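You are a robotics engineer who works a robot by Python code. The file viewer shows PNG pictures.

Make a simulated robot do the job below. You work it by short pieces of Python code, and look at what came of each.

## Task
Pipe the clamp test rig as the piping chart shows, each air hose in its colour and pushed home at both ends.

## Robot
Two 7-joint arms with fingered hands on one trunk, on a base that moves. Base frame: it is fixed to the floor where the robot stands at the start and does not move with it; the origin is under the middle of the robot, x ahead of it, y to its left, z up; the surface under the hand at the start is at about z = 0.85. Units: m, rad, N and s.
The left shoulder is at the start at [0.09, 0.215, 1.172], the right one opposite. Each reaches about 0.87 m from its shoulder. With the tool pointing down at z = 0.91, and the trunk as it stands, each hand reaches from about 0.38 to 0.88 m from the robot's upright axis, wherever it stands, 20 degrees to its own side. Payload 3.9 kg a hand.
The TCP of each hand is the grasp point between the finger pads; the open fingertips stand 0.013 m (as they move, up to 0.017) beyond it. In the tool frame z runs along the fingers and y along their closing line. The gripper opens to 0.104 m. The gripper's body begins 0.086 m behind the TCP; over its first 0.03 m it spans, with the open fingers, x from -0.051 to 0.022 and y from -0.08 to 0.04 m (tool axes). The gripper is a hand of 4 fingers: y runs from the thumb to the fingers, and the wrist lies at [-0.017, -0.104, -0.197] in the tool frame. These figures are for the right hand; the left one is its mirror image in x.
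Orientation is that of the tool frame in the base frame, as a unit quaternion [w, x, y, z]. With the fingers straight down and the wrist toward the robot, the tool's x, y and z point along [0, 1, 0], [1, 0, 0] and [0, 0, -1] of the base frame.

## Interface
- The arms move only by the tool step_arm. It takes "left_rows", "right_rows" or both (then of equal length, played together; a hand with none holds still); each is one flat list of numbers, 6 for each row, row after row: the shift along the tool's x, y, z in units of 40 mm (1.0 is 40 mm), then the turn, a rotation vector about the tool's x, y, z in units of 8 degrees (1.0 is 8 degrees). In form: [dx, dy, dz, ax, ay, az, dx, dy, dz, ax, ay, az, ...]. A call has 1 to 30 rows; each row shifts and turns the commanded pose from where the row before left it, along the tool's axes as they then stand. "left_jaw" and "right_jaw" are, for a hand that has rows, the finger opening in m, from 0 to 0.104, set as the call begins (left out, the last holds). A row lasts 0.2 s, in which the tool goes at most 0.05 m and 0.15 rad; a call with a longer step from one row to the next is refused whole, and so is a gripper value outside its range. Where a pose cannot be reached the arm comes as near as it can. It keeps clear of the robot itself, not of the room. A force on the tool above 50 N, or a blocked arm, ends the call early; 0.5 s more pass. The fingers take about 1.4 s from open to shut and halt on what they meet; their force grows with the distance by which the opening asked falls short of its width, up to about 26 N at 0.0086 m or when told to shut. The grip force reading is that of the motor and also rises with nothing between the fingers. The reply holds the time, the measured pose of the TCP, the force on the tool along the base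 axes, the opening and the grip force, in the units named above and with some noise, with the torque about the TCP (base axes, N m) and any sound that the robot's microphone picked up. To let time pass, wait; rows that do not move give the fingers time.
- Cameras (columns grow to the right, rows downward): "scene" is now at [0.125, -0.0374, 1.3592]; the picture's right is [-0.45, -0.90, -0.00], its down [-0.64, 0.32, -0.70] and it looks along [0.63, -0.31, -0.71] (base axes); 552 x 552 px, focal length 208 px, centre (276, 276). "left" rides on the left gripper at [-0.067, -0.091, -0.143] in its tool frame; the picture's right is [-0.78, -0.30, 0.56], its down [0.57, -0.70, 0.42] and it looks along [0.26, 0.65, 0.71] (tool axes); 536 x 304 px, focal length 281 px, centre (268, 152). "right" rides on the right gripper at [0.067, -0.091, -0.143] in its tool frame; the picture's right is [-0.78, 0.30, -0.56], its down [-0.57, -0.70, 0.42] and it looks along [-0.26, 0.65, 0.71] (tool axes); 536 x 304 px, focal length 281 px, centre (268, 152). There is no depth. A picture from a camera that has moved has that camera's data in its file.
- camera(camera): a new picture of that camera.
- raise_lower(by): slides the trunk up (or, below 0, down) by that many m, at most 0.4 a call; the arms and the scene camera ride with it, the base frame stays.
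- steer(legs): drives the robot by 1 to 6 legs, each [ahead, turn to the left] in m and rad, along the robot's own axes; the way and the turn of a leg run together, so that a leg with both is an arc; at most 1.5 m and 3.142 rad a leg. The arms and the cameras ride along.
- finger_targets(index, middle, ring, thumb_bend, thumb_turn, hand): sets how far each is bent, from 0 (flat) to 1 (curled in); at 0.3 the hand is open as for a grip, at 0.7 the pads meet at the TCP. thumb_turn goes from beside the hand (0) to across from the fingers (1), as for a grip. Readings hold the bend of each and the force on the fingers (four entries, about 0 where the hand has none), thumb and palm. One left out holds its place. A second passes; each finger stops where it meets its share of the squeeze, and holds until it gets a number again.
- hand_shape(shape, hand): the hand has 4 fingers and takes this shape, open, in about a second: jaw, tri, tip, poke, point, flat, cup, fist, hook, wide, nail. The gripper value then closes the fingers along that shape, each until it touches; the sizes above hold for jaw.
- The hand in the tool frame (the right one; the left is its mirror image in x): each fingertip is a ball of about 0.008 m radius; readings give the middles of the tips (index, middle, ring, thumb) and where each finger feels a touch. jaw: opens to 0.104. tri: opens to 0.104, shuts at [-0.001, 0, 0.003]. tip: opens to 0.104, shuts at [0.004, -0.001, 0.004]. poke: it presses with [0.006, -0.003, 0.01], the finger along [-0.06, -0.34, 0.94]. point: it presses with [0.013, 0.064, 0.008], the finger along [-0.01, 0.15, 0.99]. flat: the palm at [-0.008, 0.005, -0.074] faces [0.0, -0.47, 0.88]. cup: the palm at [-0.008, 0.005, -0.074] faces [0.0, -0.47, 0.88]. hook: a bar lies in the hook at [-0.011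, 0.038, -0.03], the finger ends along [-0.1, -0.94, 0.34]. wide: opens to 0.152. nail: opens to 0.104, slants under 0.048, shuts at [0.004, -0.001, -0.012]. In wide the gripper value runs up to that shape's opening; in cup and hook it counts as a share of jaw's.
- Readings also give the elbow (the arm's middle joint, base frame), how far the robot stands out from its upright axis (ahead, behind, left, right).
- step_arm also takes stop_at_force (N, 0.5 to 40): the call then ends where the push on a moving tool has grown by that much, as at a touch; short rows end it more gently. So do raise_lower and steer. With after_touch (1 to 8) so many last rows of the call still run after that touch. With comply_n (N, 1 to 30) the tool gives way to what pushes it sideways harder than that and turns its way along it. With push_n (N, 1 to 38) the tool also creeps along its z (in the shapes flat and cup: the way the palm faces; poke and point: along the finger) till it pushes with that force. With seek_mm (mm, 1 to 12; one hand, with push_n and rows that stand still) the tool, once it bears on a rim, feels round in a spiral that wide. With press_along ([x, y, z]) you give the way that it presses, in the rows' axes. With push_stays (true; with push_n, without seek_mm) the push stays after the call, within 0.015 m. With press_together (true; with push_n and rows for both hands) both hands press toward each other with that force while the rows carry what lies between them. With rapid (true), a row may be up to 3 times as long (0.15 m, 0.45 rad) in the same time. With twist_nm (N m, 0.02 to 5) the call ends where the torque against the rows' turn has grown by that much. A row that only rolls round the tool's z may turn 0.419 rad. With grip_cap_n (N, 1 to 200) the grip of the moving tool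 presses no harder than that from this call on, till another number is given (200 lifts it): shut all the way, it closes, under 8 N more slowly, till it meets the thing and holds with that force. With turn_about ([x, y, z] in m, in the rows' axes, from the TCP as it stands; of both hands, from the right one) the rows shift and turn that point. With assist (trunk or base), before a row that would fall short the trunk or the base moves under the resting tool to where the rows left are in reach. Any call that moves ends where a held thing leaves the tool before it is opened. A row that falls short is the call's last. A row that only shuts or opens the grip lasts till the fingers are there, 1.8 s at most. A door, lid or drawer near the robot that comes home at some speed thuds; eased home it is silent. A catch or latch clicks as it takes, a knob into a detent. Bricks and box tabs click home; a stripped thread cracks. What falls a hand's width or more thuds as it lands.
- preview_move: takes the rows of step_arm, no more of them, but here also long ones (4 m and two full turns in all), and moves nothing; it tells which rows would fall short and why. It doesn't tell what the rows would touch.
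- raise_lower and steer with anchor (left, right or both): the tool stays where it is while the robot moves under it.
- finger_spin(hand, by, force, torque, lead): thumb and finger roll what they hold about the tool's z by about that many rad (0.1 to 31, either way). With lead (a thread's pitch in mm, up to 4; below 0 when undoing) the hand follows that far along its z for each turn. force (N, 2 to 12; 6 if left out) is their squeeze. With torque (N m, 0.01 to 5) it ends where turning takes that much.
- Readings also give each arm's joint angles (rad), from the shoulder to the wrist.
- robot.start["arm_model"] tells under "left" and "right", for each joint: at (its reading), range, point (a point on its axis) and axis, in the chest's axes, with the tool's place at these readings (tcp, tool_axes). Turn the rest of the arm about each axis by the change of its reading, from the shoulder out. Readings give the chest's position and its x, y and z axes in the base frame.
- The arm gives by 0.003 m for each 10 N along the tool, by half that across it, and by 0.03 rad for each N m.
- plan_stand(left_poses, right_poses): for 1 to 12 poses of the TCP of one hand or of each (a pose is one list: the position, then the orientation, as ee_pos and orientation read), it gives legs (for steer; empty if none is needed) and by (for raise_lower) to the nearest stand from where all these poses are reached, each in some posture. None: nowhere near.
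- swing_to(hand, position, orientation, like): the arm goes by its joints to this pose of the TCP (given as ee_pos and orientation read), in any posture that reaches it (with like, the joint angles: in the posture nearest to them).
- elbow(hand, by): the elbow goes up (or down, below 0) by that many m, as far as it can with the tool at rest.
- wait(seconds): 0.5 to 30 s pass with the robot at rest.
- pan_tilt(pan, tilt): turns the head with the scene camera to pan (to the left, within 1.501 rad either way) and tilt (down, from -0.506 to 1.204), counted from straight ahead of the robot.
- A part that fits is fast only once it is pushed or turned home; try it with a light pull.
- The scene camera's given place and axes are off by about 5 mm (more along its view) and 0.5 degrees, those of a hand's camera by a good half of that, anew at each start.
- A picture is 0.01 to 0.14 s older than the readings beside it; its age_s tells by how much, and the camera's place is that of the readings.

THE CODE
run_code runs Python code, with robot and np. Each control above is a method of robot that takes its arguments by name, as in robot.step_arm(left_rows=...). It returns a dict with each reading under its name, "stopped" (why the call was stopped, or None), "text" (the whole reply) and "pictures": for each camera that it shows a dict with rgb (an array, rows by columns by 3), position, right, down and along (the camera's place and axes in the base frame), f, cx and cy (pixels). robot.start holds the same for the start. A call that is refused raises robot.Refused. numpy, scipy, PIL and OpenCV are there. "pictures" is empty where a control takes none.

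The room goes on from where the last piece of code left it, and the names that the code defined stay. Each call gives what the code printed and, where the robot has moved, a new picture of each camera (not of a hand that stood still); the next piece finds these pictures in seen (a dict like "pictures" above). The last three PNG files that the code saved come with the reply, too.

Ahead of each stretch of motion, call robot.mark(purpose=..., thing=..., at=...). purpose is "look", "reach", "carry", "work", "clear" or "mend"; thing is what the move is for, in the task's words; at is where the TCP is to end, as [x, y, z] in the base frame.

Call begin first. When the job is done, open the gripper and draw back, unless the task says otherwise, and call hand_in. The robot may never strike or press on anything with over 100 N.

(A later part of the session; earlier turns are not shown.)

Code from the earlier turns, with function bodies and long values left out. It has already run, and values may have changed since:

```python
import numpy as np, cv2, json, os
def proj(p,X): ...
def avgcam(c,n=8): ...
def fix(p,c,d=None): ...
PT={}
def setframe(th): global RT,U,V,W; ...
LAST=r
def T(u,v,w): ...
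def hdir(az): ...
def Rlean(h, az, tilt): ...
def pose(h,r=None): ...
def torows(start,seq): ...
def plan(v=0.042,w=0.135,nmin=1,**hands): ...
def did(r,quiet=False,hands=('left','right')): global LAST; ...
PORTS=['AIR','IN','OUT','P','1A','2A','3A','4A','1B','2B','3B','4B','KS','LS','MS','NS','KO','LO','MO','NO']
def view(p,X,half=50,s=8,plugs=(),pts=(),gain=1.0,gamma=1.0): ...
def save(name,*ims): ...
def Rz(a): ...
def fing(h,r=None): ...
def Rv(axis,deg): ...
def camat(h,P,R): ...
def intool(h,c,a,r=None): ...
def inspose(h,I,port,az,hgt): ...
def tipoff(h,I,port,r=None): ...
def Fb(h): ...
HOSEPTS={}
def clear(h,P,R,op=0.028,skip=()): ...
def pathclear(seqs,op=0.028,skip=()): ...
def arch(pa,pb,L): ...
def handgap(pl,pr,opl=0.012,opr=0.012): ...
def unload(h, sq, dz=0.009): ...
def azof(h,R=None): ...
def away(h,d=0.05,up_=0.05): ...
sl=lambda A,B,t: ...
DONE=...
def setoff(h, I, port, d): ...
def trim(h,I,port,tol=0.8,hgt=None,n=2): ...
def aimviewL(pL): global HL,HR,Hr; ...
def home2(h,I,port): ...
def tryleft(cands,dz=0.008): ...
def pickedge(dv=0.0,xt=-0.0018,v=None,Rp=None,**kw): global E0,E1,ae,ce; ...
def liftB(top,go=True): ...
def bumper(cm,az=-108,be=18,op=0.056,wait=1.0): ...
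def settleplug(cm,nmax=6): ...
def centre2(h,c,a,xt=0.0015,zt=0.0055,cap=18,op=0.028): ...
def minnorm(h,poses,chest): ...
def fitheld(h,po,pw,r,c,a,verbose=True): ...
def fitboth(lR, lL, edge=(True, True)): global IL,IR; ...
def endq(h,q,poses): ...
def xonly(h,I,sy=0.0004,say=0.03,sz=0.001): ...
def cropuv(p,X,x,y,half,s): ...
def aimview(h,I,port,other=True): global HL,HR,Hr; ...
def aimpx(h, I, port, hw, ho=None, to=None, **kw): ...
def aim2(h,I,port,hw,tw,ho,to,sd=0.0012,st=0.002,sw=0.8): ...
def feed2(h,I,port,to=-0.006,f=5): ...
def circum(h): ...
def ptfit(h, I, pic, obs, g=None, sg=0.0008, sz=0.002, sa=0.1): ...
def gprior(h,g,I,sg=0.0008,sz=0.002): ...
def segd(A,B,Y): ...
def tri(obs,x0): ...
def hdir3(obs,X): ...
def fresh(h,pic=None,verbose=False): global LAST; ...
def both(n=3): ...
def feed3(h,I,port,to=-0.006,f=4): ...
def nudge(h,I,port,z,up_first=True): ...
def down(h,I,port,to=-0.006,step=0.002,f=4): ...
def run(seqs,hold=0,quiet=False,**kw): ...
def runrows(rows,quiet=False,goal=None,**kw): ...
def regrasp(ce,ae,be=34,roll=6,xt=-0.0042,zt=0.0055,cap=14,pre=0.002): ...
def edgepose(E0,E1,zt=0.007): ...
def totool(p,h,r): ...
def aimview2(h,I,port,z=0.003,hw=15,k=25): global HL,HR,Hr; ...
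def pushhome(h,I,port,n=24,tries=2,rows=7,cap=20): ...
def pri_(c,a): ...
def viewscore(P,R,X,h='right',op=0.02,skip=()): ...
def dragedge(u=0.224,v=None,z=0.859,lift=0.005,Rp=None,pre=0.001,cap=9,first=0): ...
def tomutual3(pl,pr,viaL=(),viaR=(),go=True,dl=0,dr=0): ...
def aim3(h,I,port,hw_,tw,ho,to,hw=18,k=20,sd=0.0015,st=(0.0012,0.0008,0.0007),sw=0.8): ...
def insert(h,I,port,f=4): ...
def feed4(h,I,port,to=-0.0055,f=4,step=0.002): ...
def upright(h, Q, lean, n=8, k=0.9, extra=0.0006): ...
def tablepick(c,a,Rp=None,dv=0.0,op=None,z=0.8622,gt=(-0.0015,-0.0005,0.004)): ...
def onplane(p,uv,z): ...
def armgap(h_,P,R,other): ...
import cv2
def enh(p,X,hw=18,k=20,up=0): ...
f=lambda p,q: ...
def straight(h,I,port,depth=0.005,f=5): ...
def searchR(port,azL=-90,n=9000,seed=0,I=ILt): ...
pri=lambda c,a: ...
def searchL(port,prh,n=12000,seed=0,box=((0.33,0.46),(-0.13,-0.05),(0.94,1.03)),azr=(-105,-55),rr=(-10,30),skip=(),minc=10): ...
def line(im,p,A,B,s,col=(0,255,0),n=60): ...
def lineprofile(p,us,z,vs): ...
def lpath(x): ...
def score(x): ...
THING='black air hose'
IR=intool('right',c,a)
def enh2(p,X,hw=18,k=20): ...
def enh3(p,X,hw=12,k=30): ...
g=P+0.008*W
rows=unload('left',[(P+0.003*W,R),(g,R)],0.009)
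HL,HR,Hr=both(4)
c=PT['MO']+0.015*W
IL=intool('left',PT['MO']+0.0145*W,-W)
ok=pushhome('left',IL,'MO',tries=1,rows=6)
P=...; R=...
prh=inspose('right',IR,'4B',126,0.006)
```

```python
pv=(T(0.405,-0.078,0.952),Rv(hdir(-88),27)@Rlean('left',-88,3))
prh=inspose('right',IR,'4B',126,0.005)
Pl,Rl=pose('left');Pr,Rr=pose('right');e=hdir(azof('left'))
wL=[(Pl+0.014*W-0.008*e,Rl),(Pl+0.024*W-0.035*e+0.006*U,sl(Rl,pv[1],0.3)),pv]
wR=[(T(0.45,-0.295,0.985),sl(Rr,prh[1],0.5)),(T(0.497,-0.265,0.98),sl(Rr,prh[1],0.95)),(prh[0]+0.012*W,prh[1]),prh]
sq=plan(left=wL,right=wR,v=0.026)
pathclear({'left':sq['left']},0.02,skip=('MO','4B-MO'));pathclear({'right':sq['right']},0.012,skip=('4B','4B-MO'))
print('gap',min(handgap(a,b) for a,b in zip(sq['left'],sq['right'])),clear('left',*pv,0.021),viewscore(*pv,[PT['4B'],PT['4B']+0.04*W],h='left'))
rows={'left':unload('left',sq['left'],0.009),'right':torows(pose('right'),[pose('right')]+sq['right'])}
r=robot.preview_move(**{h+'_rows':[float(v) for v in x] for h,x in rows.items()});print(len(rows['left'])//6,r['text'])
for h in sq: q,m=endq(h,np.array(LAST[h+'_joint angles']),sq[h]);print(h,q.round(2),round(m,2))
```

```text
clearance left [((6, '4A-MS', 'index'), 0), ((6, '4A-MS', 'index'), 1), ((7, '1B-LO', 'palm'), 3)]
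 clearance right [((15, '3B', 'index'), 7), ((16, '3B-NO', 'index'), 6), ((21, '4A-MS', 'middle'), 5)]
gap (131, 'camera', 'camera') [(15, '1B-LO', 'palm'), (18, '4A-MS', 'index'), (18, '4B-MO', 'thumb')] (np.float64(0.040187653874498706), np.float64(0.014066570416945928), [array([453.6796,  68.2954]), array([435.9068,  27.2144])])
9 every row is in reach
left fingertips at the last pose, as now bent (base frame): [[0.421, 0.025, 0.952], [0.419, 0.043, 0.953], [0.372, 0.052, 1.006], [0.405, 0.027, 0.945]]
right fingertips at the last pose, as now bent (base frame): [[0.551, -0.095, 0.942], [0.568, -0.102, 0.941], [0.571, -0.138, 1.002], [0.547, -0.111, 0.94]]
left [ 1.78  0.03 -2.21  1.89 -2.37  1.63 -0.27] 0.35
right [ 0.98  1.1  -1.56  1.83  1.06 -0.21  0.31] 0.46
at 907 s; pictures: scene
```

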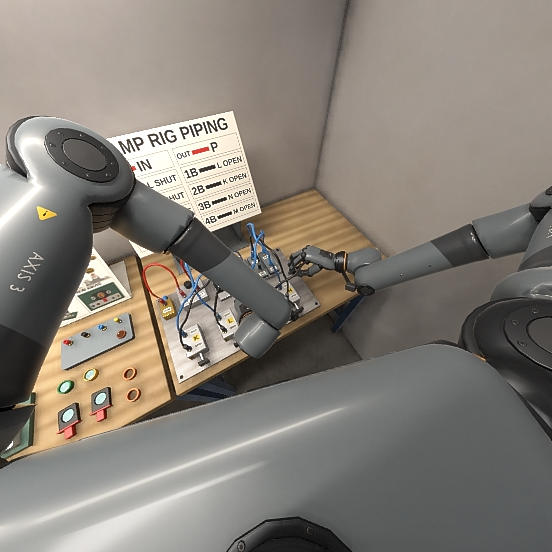

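```python
robot.mark(purpose="carry",thing=THING,at=[float(x) for x in prh[0]])
r=runrows(rows,goal={'right':prh,'left':pv},left_jaw=0.02)
fing('right')
aimview2('right',IR,'4B',hw=18,k=20)
```

```text
t 909.3 stopped None
  left pinch [ 0.4066 -0.0842  0.9495] F [0.4, 0.2, -0.7] open 0.0216 grip 0.1 q [1.784, 0.082, -2.166, 1.941, -2.388, 1.663, -0.314]
  right pinch [ 0.5064 -0.2397  0.9405] F [-0.4, -0.1, 0.0] open 0.0023 grip 17.8 q [1.051, 1.127, -1.627, 1.855, 1.042, -0.182, 0.365]
  > left joints allow a turn about the tool's z of: [0.698, -4.887]
  > right joints allow a turn about the tool's z of: [2.793, 0.0]
  err right [ 3.  -1.4 -0.3] mm 0.21 deg
  err left [ 1.1 -1.2 -0. ] mm 0.87 deg
   right_bend [0.72, 0.67, 1.0, 0.69, 1.0]
   right_finger forces [6.1, 13.2, 0.0, 0.0, 15.9, 0.0]
   right_fingertips [[0.0077, 0.0035, 0.0017], [-0.0111, 0.011, 0.0039], [-0.0296, -0.0051, -0.0638], [0.0007, -0.0075, 0.0019]]
   right_touch [[0.0025, 0.0007, 0.0013], [-0.0084, 0.0072, 0.0044], None, [-0.0013, -0.0028, 0.0033]]
   right_wrist_torque [0.03, 0.01, 0.02]
tipoff [ 3.1 -1.3  4.7] a [ 0.  0. -1.]
own port at [380. 378.] model tip at [532. 314.] crop px/mm u,v,z [[20.0, -11.0], [-15.0, -25.0], [14.0, -12.0]]
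other port at [371. 362.] model tip at [312. 232.] crop px/mm u,v,z [[-14.0, -4.0], [-22.0, 14.0], [-8.0, -19.0]]
at 909 s; pictures: scene, right, left, a.png, b.png
```

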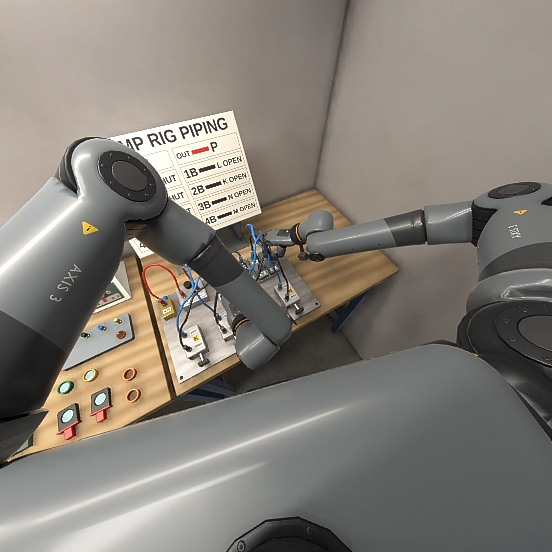

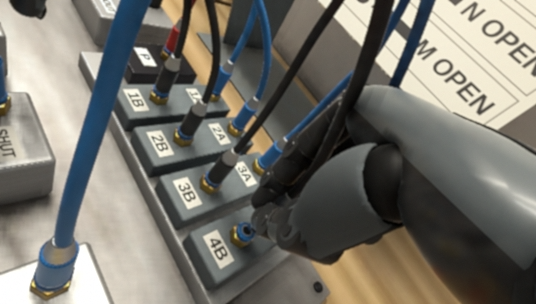

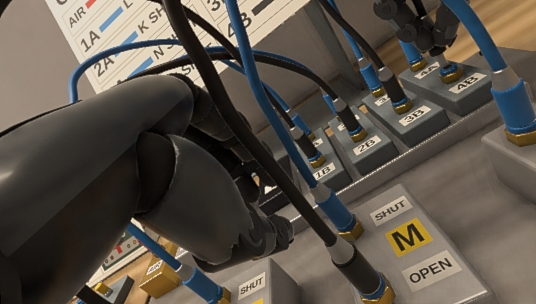

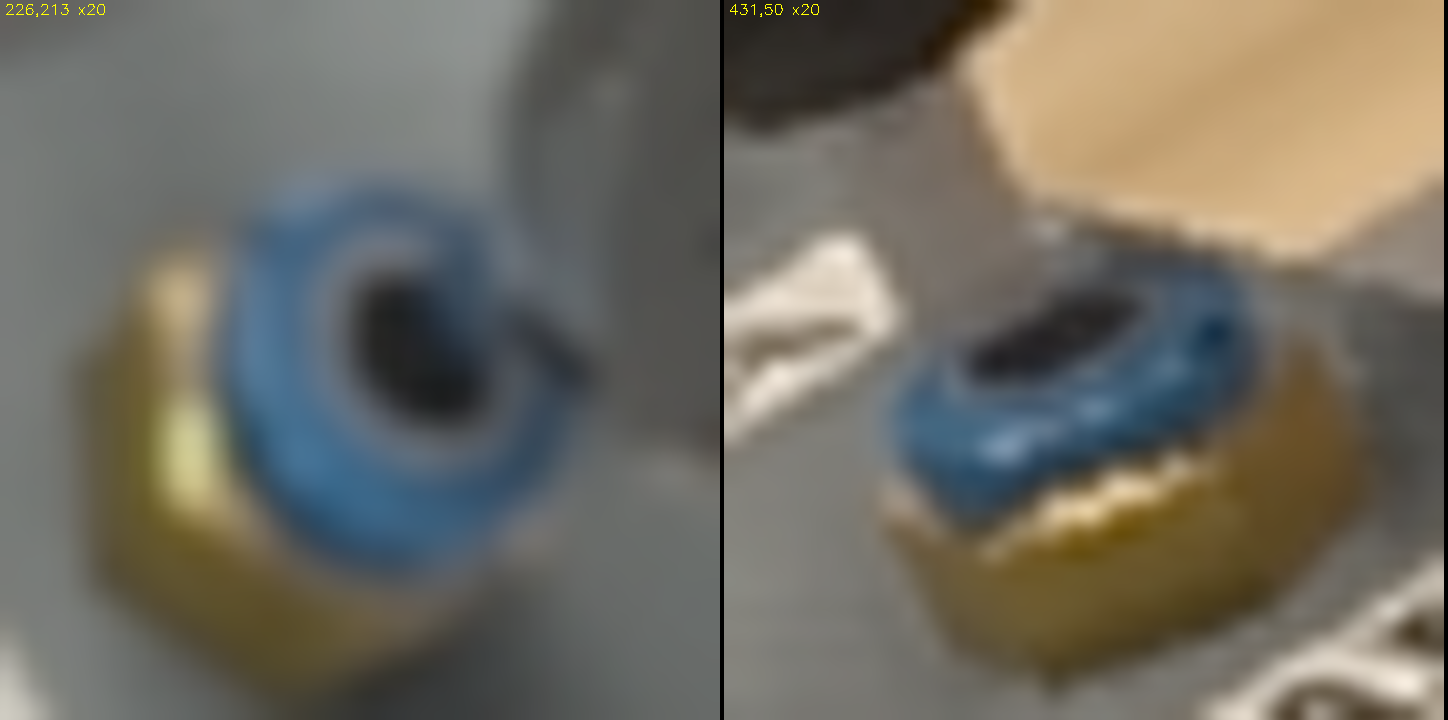

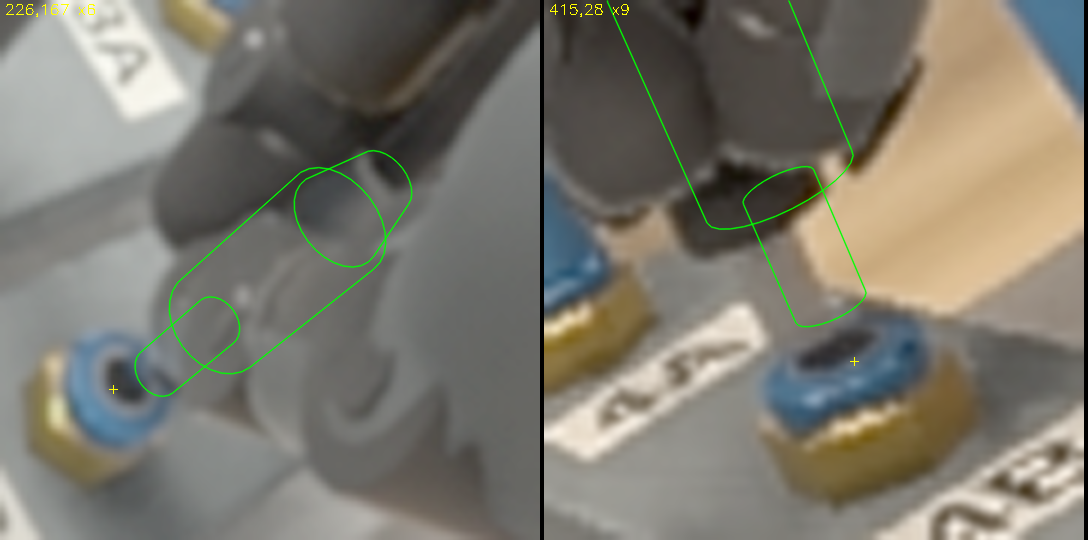

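```python
d,mx=aim3('right',IR,'4B',(418,348),(487,296),(326,336),(251,284),st=(0.002,0.002,0.002),sw=0.9);print(mx)
if mx<2:
    d=d+np.array([0.0003,0,-0.0002])
    IR=setoff('right',IR,'4B',d);print(IR)
    robot.mark(purpose="work",thing=THING,at=[float(x) for x in pose('right')[0]-0.016*W])
    o=tipoff('right',IR,'4B')*1e-3;R=pose('right')[1]
    rows=list(R.T@(T(-o[0],-o[1],0)*0.6+0.0005*W)/0.04)+[0]*3+list(R.T@(T(-o[0],-o[1],0)*0.4-0.0005*W)/0.04)+[0]*3+(list(R.T@(-0.0019*W)/0.04)+[0]*3)*4
    r=runrows({'right':rows},quiet=True,stop_at_force=4);o=tipoff('right',IR,'4B');print(o,Fb('right'),r['stopped'])
    aimview2('right',IR,'4B',hw=18,k=20);fing('right')
```

```text
aim3: tip-port [2.3 0.6 2.2] port shift [0.9 0.  1.5] tip shift (tool) [1.3 1.  1.4] res [-0.1  0.3  0.3 -1.1  0.7  0. ]
1.0560661882396338
(array([-0.0022,  0.0015,  0.0087]), array([-0.09  , -0.1692,  0.9815]))
[-0.8  0.9 -3.9] [-0.3  0.5 -0.2] stopped in row 6 (right hand): the force on the tool changed by as much as was asked; the commanded pose now lies on the row's line, as far along as the tool got
tipoff [-0.8  0.9 -3.9] a [-0.    0.01 -1.  ]
own port at [374. 378.] model tip at [297. 405.] crop px/mm u,v,z [[20.0, -11.0], [-15.0, -25.0], [14.0, -12.0]]
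other port at [364. 372.] model tip at [384. 453.] crop px/mm u,v,z [[-14.0, -4.0], [-22.0, 14.0], [-8.0, -19.0]]
   right_bend [0.72, 0.67, 1.0, 0.69, 1.0]
   right_finger forces [6.9, 13.7, 0.0, 0.1, 16.5, 0.0]
   right_fingertips [[0.0077, 0.0035, 0.0017], [-0.0104, 0.0111, 0.0052], [-0.0296, -0.0051, -0.0638], [0.0007, -0.0075, 0.0019]]
   right_touch [[0.0027, 0.003, 0.0034], [-0.0078, 0.0081, 0.0041], None, [0.0004, -0.0029, 0.0033]]
   right_wrist_torque [-0.01, 0.0, 0.0]
at 911 s; pictures: scene, right, a.png, b.png
```

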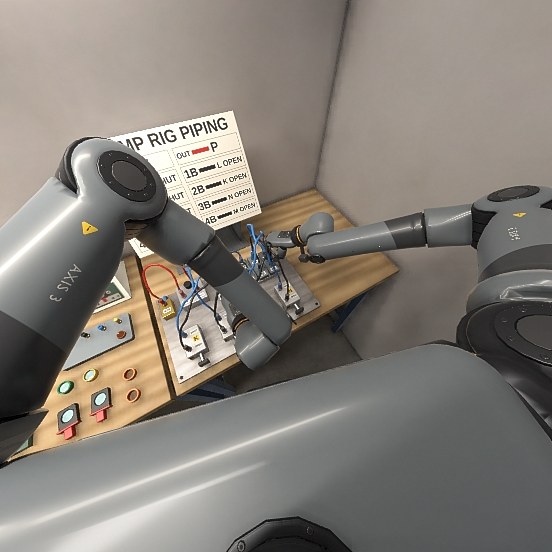

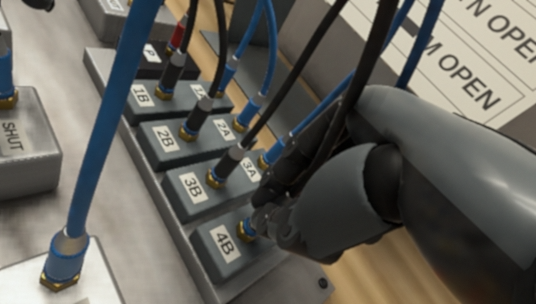

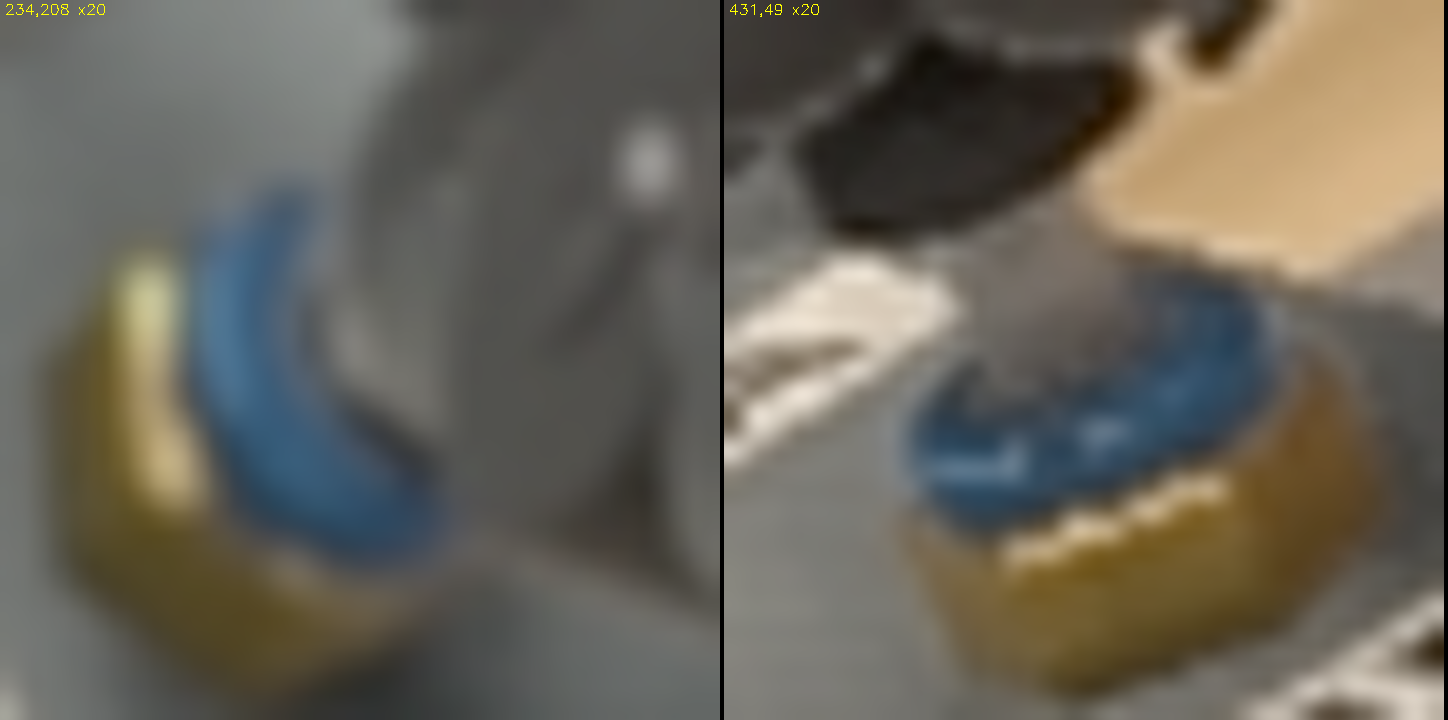

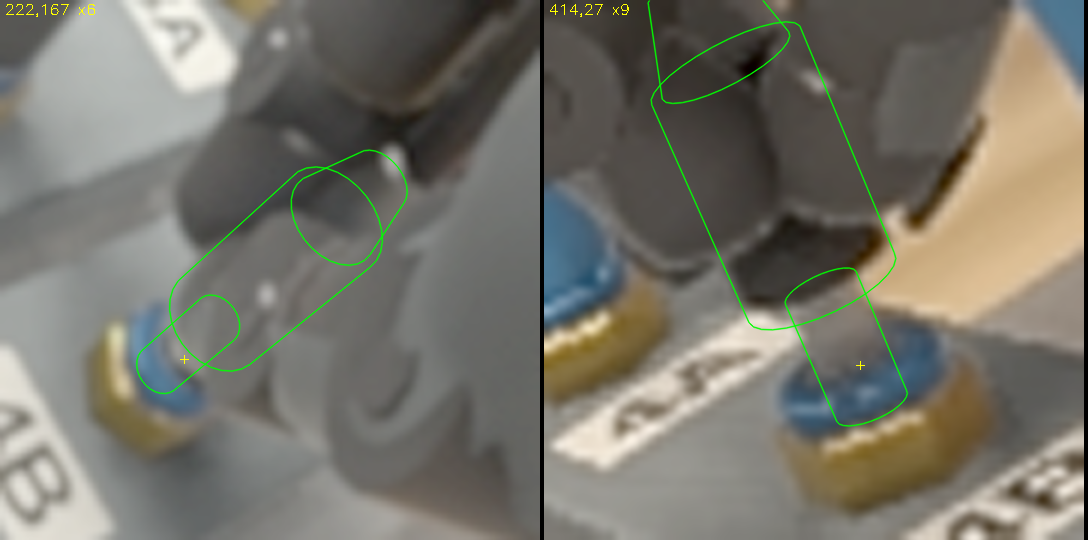

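```python
ok=pushhome('right',IR,'4B',tries=1);print(ok,sorted(DONE),len(DONE));fing('right')
aimview2('right',IR,'4B',hw=18,k=20)
```

```text
t 913.0 stopped None
  right pinch [ 0.5019 -0.2417  0.9231] F [-2.0, -3.5, 16.6] open 0.0032 grip 19.5 q [0.991, 1.098, -1.6, 1.817, 0.99, -0.169, 0.368]
  > right joints allow a turn about the tool's z of: [2.618, 0.0]
  > heard: snap
press [ -1.4  -0.  -16.2] [-2.8 -2.9 16.6]
True ['1A', '1B', '2A', '2B', '3A', '3B', '4A', '4B', 'AIR', 'IN', 'KO', 'KS', 'LO', 'LS', 'MO', 'MS', 'NO', 'NS', 'OUT', 'P'] 20
   right_bend [0.72, 0.68, 1.0, 0.68, 1.0]
   right_finger forces [0.0, 17.4, 0.0, 0.1, 24.1, 0.0]
   right_fingertips [[0.0077, 0.0035, 0.0017], [-0.0104, 0.0112, 0.0044], [-0.0296, -0.0051, -0.0638], [0.0003, -0.0078, 0.0016]]
   right_touch [None, [-0.008, 0.0073, 0.0034], None, [-0.0004, -0.0027, 0.0024]]
   right_wrist_torque [-0.02, -0.08, 0.0]
tipoff [ -0.2   1.  -15.9] a [ 0.01  0.   -1.  ]
own port at [364. 375.] model tip at [117. 545.] crop px/mm u,v,z [[20.0, -10.0], [-16.0, -25.0], [15.0, -13.0]]
other port at [365. 362.] model tip at [471. 662.] crop px/mm u,v,z [[-14.0, -4.0], [-22.0, 14.0], [-8.0, -19.0]]
at 913 s; pictures: scene, right, a.png, b.png
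```

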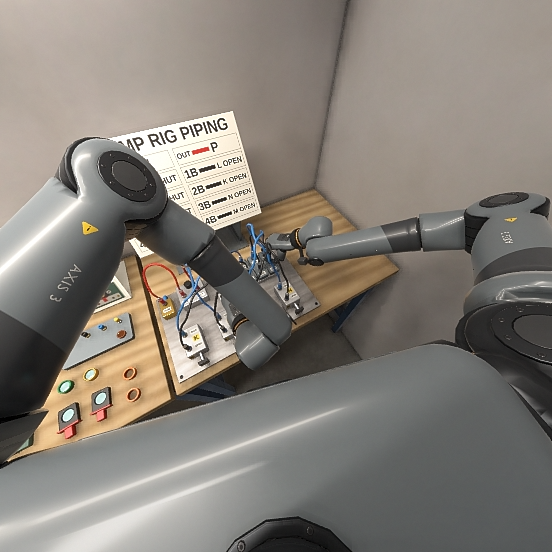

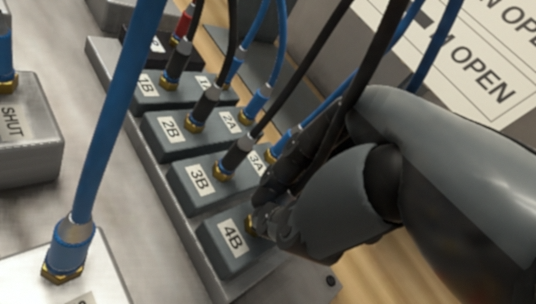

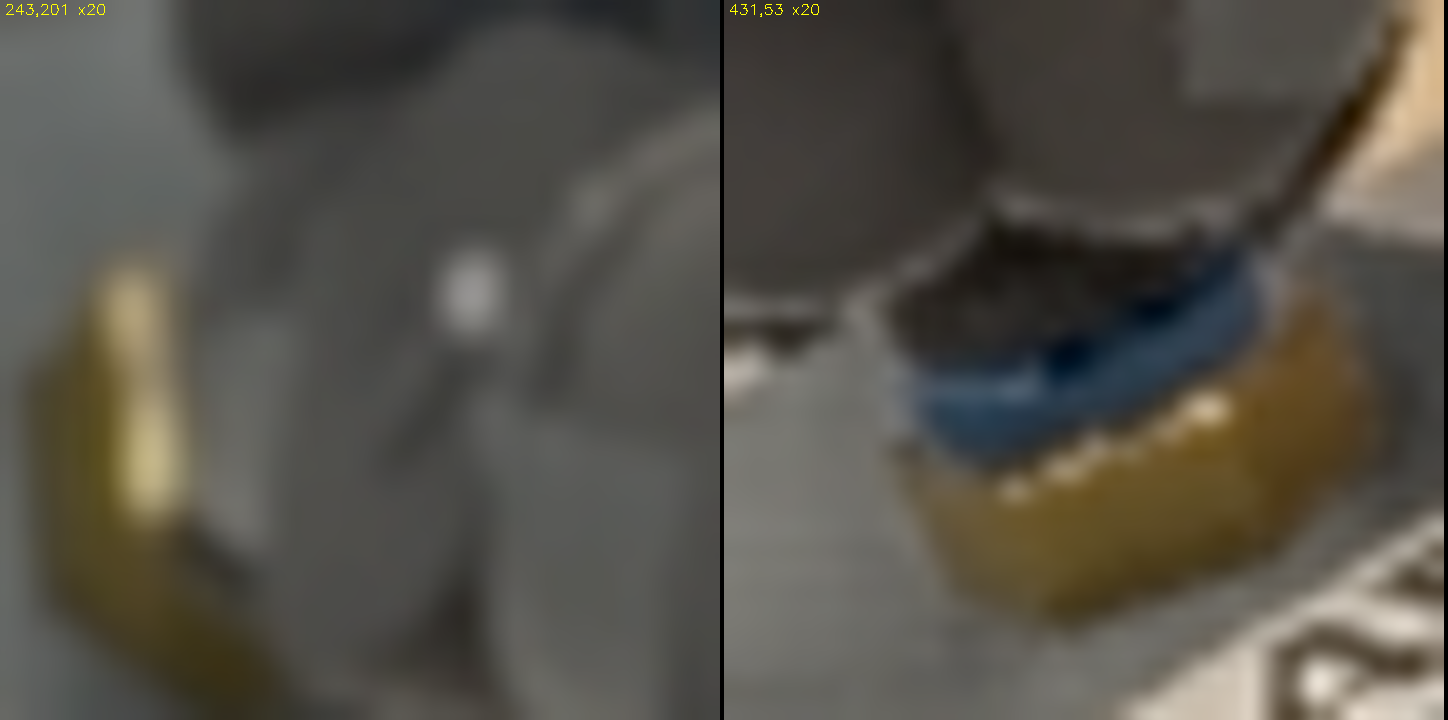

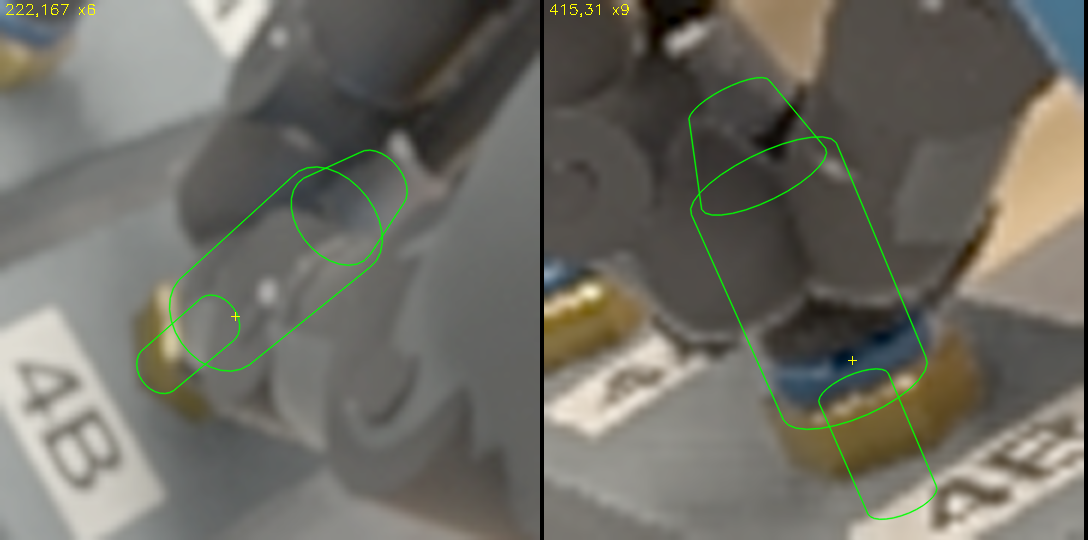

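```python
Pl,Rl=pose('left');Pr,Rr=pose('right')
endL=(T(0.225,0.0,1.0),Rv(hdir(-85),24)@Rlean('left',-85,3))
for n in PORTS: print(n,proj(camat('left',*endL),PT[n]).round(),end='; ')
print()
def lpath(x): return [(T(*x[0:3]),sl(Rl,endL[1],x[6])),(T(*x[3:6]),sl(Rl,endL[1],x[7])),endL]
def score(x):
    s=plan(left=lpath(x),v=0.012)['left'];cl=[clear('left',P,R,0.02)[0][0] for P,R in s];return min(cl)-0.1*len(s),cl
rng=np.random.default_rng(2);x=np.array([0.36,-0.074,0.955,0.29,-0.068,0.97,0.1,0.5]);sc,cl=score(x);print(sc,cl)
for it in range(50):
    y=x+rng.normal(size=8)*np.array([0.005]*6+[0.1]*2)*(rng.random(8)<0.5);y[6:]=np.clip(y[6:],0,1);s2,c2_=score(y)
    if s2>sc: x,sc,cl=y,s2,c2_
print(x.round(3),sc,cl);wL=lpath(x)
endR=(T(0.53,-0.37,1.0),Rv(hdir(122),-18)@Rlean('right',122,22))
for n in PORTS: print(n,proj(camat('right',*endR),PT[n]).round(),end='; ')
print()
wR=away('right',0.055,0.04)+[endR]
sq=plan(left=wL,right=wR,v=0.028)
pathclear({'left':sq['left']},0.02);pathclear({'right':sq['right']},0.024,skip=('4B','4B-MO'))
rows={'right':unload('right',sq['right'],0.008),'left':torows(pose('left'),[pose('left')]+sq['left'])}
r=robot.preview_move(**{h+'_rows':[float(v) for v in x] for h,x in rows.items()});print(len(rows['left'])//6,r['text'])
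for h in sq: q,m=endq(h,np.array(LAST[h+'_joint angles']),sq[h]);print(h,q.round(2),round(m,2))
```

```text
AIR [240. 158.]; IN [266. 139.]; OUT [289. 124.]; P [326.  98.]; 1A [352.  75.]; 2A [377.  58.]; 3A [403.  41.]; 4A [432.  22.]; 1B [361.  85.]; 2B [390.  67.]; 3B [421.  47.]; 4B [453.  26.]; KS [242. 194.]; LS [309. 154.]; MS [388. 107.]; NS [487.  47.]; KO [239. 217.]; LO [314. 174.]; MO [405. 122.]; NO [521.  56.]; 
9.0 [14, 11, 11, 15, 22, 21, 23, 27, 34, 44, 55, 62, 65, 69, 75, 81, 89, 97, 102, 105]
[ 0.365 -0.08   0.955  0.283 -0.062  0.97   0.1    0.5  ] 11.0 [14, 13, 13, 18, 19, 19, 21, 27, 35, 45, 55, 62, 65, 70, 75, 82, 89, 97, 102, 105]
AIR [53. 45.]; IN [62. 58.]; OUT [73. 72.]; P [99. 96.]; 1A [134. 115.]; 2A [150. 133.]; 3A [169. 154.]; 4A [190. 178.]; 1B [ 84. 120.]; 2B [ 99. 142.]; 3B [117. 166.]; 4B [137. 195.]; KS [-75.  39.]; LS [-64.  78.]; MS [-51. 133.]; NS [-28. 216.]; KO [-136.   36.]; LO [-136.   79.]; MO [-135.  142.]; NO [-138.  244.]; 
 clearance left [((13, '1B-LO', 'palm'), 0), ((14, '4A-MS', 'index'), 1), ((19, '4B-MO', 'index'), 2)]
 clearance right [((10, '4A-MS', 'index'), 3), ((10, '4A-MS', 'middle'), 2), ((11, '4A-MS', 'middle'), 1)]
11 left hand would fall short: row 8, 9, 10, 11 (row 8: the arm would meet the robot's body; short by 0.025 m and 0.017 rad; the last pose is in reach with the trunk moved by 0.05 m; with assist the robot looks for a place from which the rows are in reach)
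left fingertips at the last pose, as now bent (base frame): [[0.239, 0.057, 1.003], [0.232, 0.074, 1.001], [0.183, 0.079, 1.044], [0.205, 0.053, 0.988]]
right fingertips at the last pose, as now bent (base frame): [[0.605, -0.212, 1.0], [0.624, -0.216, 0.994], [0.634, -0.269, 1.042], [0.603, -0.224, 0.995]]
left [ 1.57 -0.15 -2.05  2.2  -2.18  2.15  0.06] -0.14
right [ 1.59  0.91 -2.64  1.34  1.04  0.92  1.01] -0.07
at 913 s; pictures: scene
```

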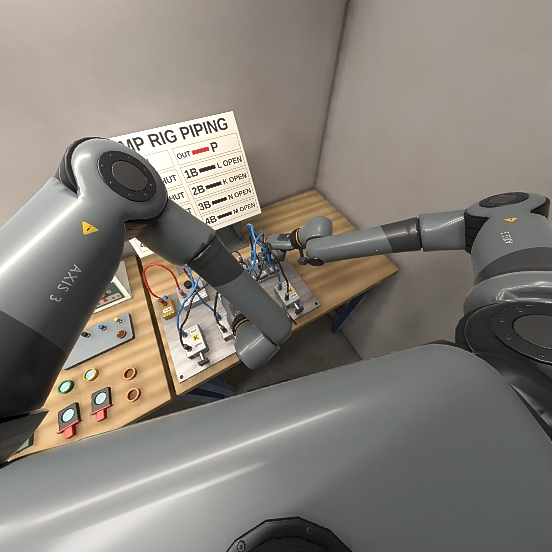

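```python
cands={}
for u,v,z,az,roll,ln in[(0.265,0.03,1.03,-80,8,5),(0.265,0.08,1.04,-70,8,8),(0.26,0.12,1.05,-70,5,10),(0.27,0.16,1.06,-75,8,12),(0.26,0.10,1.02,-60,12,12)]:
    e_=(T(u,v,z),Rv(hdir(az),roll)@Rlean('left',az,ln))
    w_=[(T(0.365,-0.079,0.955),sl(Rl,e_[1],0.05)),(T(0.30,-0.066,0.975),sl(Rl,e_[1],0.55)),(T(0.27,-0.02,1.0),sl(Rl,e_[1],0.9)),e_]
    s=plan(left=w_,v=0.03)['left'];r=robot.preview_move(left_rows=torows(pose('left'),s));cl=[clear('left',P,R,0.02)[0][0] for P,R in s]
    cam=camat('left',*e_);print((u,v,z,az,roll,ln),r['text'].split('\n')[0][:90],cl,round(endq('left',np.array(LAST['left_joint angles']),s)[1],2),[(n,proj(cam,PT[n]).round().tolist()) for n in('AIR','IN','P','KO','LO')]);cands[(u,v)]=w_
for u,v,z,az,roll,ln in[(0.50,-0.40,1.02,122,-8,15),(0.48,-0.39,1.0,120,-12,20)]:
    e_=(T(u,v,z),Rv(hdir(az),roll)@Rlean('right',az,ln));P,R=pose('right');ee=hdir(azof('right'))
    w_=[(P+0.016*W-0.008*ee,R),(P+0.035*W-0.04*ee-0.006*U,R),e_]
    s=plan(right=w_,v=0.028)['right'];r=robot.preview_move(right_rows=unload('right',s,0.008));cl=[clear('right',P,R,0.022,skip=('4B','4B-MO'))[0][0] for P,R in s]
    cam=camat('right',*e_);print((u,v,z,az,roll,ln),r['text'].split('\n')[0][:90],cl,round(endq('right',np.array(LAST['right_joint angles']),s)[1],2),[(n,proj(cam,PT[n]).round().tolist()) for n in('4A','4B','1B','NS')]);cands[(u,v)]=w_
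```

```text
(0.265, 0.03, 1.03, -80, 8, 5) left hand would fall short: row 6, 7, 8, 9, 10 (row 6: the arm would meet the robot's body [13, 14, 20, 28, 46, 48, 56, 60, 67, 71] 0.01 [('AIR', [239.0, 124.0]), ('IN', [270.0, 106.0]), ('P', [341.0, 63.0]), ('KO', [256.0, 206.0]), ('LO', [342.0, 170.0])]
(0.265, 0.08, 1.04, -70, 8, 8) left hand would fall short: row 6, 7, 8, 9, 10, 11, 12 (row 6: the arm would meet the robo [13, 14, 21, 28, 45, 48, 54, 58, 68, 77, 76, 77] -0.09 [('AIR', [288.0, 102.0]), ('IN', [324.0, 88.0]), ('P', [411.0, 51.0]), ('KO', [304.0, 191.0]), ('LO', [405.0, 168.0])]
(0.26, 0.12, 1.05, -70, 5, 10) left hand would fall short: row 6, 7, 8, 9, 10, 11, 12, 13 (row 6: the arm would meet the  [13, 14, 21, 30, 44, 49, 54, 60, 75, 76, 79, 84, 88] -0.24 [('AIR', [305.0, 91.0]), ('IN', [344.0, 77.0]), ('P', [435.0, 42.0]), ('KO', [332.0, 180.0]), ('LO', [439.0, 158.0])]
(0.27, 0.16, 1.06, -75, 8, 12) left hand would fall short: row 5, 6, 7, 8, 9, 10, 11, 12, 13, 14 (row 5: the arm would me [12, 15, 20, 32, 45, 50, 56, 61, 72, 71, 73, 83, 94, 101] -0.33 [('AIR', [318.0, 107.0]), ('IN', [358.0, 93.0]), ('P', [445.0, 58.0]), ('KO', [363.0, 193.0]), ('LO', [474.0, 165.0])]
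(0.26, 0.1, 1.02, -60, 12, 12) left hand would fall short: row 6, 7, 8, 9, 10, 11, 12 (row 6: the arm would meet the robo [13, 15, 21, 32, 47, 53, 57, 64, 78, 74, 74, 75] -0.0 [('AIR', [324.0, 93.0]), ('IN', [366.0, 82.0]), ('P', [471.0, 53.0]), ('KO', [326.0, 183.0]), ('LO', [446.0, 174.0])]
(0.5, -0.4, 1.02, 122, -8, 15) every row is in reach [16, 11, 17, 38, 62, 87, 112, 130, 128] -0.22 [('4A', [194.0, 135.0]), ('4B', [148.0, 149.0]), ('1B', [95.0, 72.0]), ('NS', [15.0, 159.0])]
(0.48, -0.39, 1.0, 120, -12, 20) every row is in reach [16, 11, 15, 37, 62, 86, 111, 128, 121] -0.19 [('4A', [214.0, 141.0]), ('4B', [172.0, 155.0]), ('1B', [113.0, 88.0]), ('NS', [46.0, 170.0])]
at 913 s; pictures: scene
```

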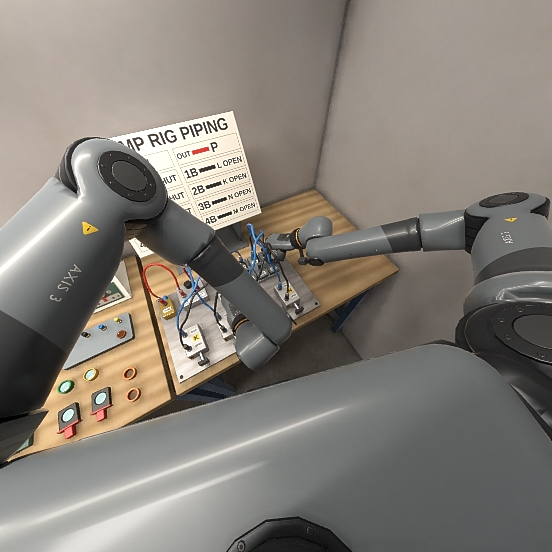

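```python
endL=(T(0.385,-0.045,1.22),Rv(hdir(-88),8)@Rlean('left',-88,8))
def lpath(x): return [(T(*x[0:3]),sl(Rl,endL[1],x[6])),(T(*x[3:6]),sl(Rl,endL[1],x[7])),endL]
def score(x):
    s=plan(left=lpath(x),v=0.016)['left'];cl=[clear('left',P,R,0.02)[0][0] for P,R in s];return min(cl)+0.1*np.minimum(cl,25).mean()-0.1*len(s),cl
rng=np.random.default_rng(3);x=np.array([0.35,-0.076,0.975,0.345,-0.075,1.12,0.05,0.6]);sc,cl=score(x);print(sc,cl)
for it in range(90):
    y=x+rng.normal(size=8)*np.array([0.007]*6+[0.1]*2)*(rng.random(8)<0.5);y[6:]=np.clip(y[6:],0,1);y[0]=max(y[0],0.335);y[3]=max(y[3],0.335);s2,c2_=score(y)
    if s2>sc: x,sc,cl=y,s2,c2_
print(x.round(3),sc,cl);wL=lpath(x)
wR=cands[(0.48,-0.39)]
sq=plan(left=wL,right=wR,v=0.032)
pathclear({'left':sq['left']},0.02);pathclear({'right':sq['right']},0.022,skip=('4B','4B-MO'))
rows={'right':unload('right',sq['right'],0.008),'left':torows(pose('left'),[pose('left')]+sq['left'])}
r=robot.preview_move(**{h+'_rows':[float(v) for v in x] for h,x in rows.items()});print(len(rows['left'])//6,r['text'])
cam=camat('left',*endL);print([(n,proj(cam,PT[n]).round().tolist()) for n in('AIR','IN','P','KO','LO','MO')],clear('left',*endL,0.06))
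```

```text
10.05 [13, 10, 13, 20, 21, 22, 23, 23, 25, 29, 32, 34, 36, 37, 39, 43, 50, 58, 69, 80, 89, 93]
[ 0.348 -0.083  0.986  0.347 -0.058  1.139  0.     0.408] 12.133333333333335 [13, 12, 14, 20, 18, 19, 23, 25, 27, 28, 27, 27, 30, 36, 43, 51, 59, 69, 80, 89, 93]
 clearance left [((12, '1B-LO', 'palm'), 0), ((13, '4A-MS', 'index'), 1), ((18, '4B-MO', 'index'), 2)]
 clearance right [((12, '4A-MS', 'middle'), 1), ((12, '4A-MS', 'middle'), 2), ((15, '3B', 'index'), 0)]
13 every row is in reach
left fingertips at the last pose, as now bent (base frame): [[0.407, 0.054, 1.217], [0.401, 0.072, 1.215], [0.363, 0.088, 1.266], [0.369, 0.051, 1.212]]
right fingertips at the last pose, as now bent (base frame): [[0.562, -0.244, 1.0], [0.581, -0.249, 0.993], [0.591, -0.297, 1.046], [0.559, -0.256, 0.996]]
[('AIR', [248.0, 262.0]), ('IN', [277.0, 249.0]), ('P', [337.0, 215.0]), ('KO', [284.0, 378.0]), ('LO', [358.0, 349.0]), ('MO', [441.0, 316.0])] [(94, '1B-LO', 'middle'), (110, '1A-LS', 'middle'), (147, '2B-KO', 'middle')]
at 913 s; pictures: scene
```

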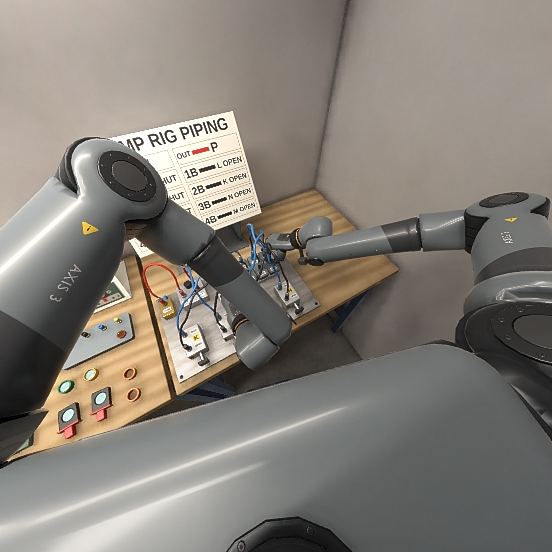

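```python
L0=fix(avgcam('left',4),'left');R0p=fix(avgcam('right',4),'right')
robot.mark(purpose="clear",thing=THING,at=[float(x) for x in wR[-1][0]])
r=runrows(rows,goal={'right':wR[-1],'left':endL},left_jaw=0.02,right_jaw=0.023)
print([l for l in r['text'].split('\n') if 'heard' in l])
L1=fix(avgcam('left',6),'left');R1=fix(avgcam('right',6),'right');SC=fix(avgcam('scene',6),'scene')
def big(p,s=3,g=0.75): return cv2.resize(np.ascontiguousarray((np.clip(p['rgb']/255.,0,1)**g*255).astype(np.uint8)),None,fx=s,fy=s,interpolation=cv2.INTER_CUBIC)
save('a.png',big(L1));save('b.png',big(R1));save('c.png',big(SC,5,0.9)[5*105:5*390,5*70:5*350])
```

```text
t 916.1 stopped None
  right pinch [ 0.4782 -0.3865  0.9958] F [-0.1, 0.1, 0.4] open 0.0226 grip 0.1 q [1.609, 1.21, -2.492, 1.567, 0.665, 0.677, 1.157]
  left pinch [ 0.389  -0.0518  1.2159] F [0.4, -0.4, 0.0] open 0.0216 grip 0.2 q [2.276, 1.155, -1.74, 2.449, -1.792, 1.36, -1.025]
  > left joints allow a turn about the tool's z of: [0.175, -4.887]
  > right joints allow a turn about the tool's z of: [3.84, -1.571]
  err right [-0.7  1.3 -1.4] mm 0.54 deg
  err left [ 4.  -0.5 -0.9] mm 0.08 deg
[]
at 916 s; pictures: scene, right, left, a.png, b.png, c.png
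```

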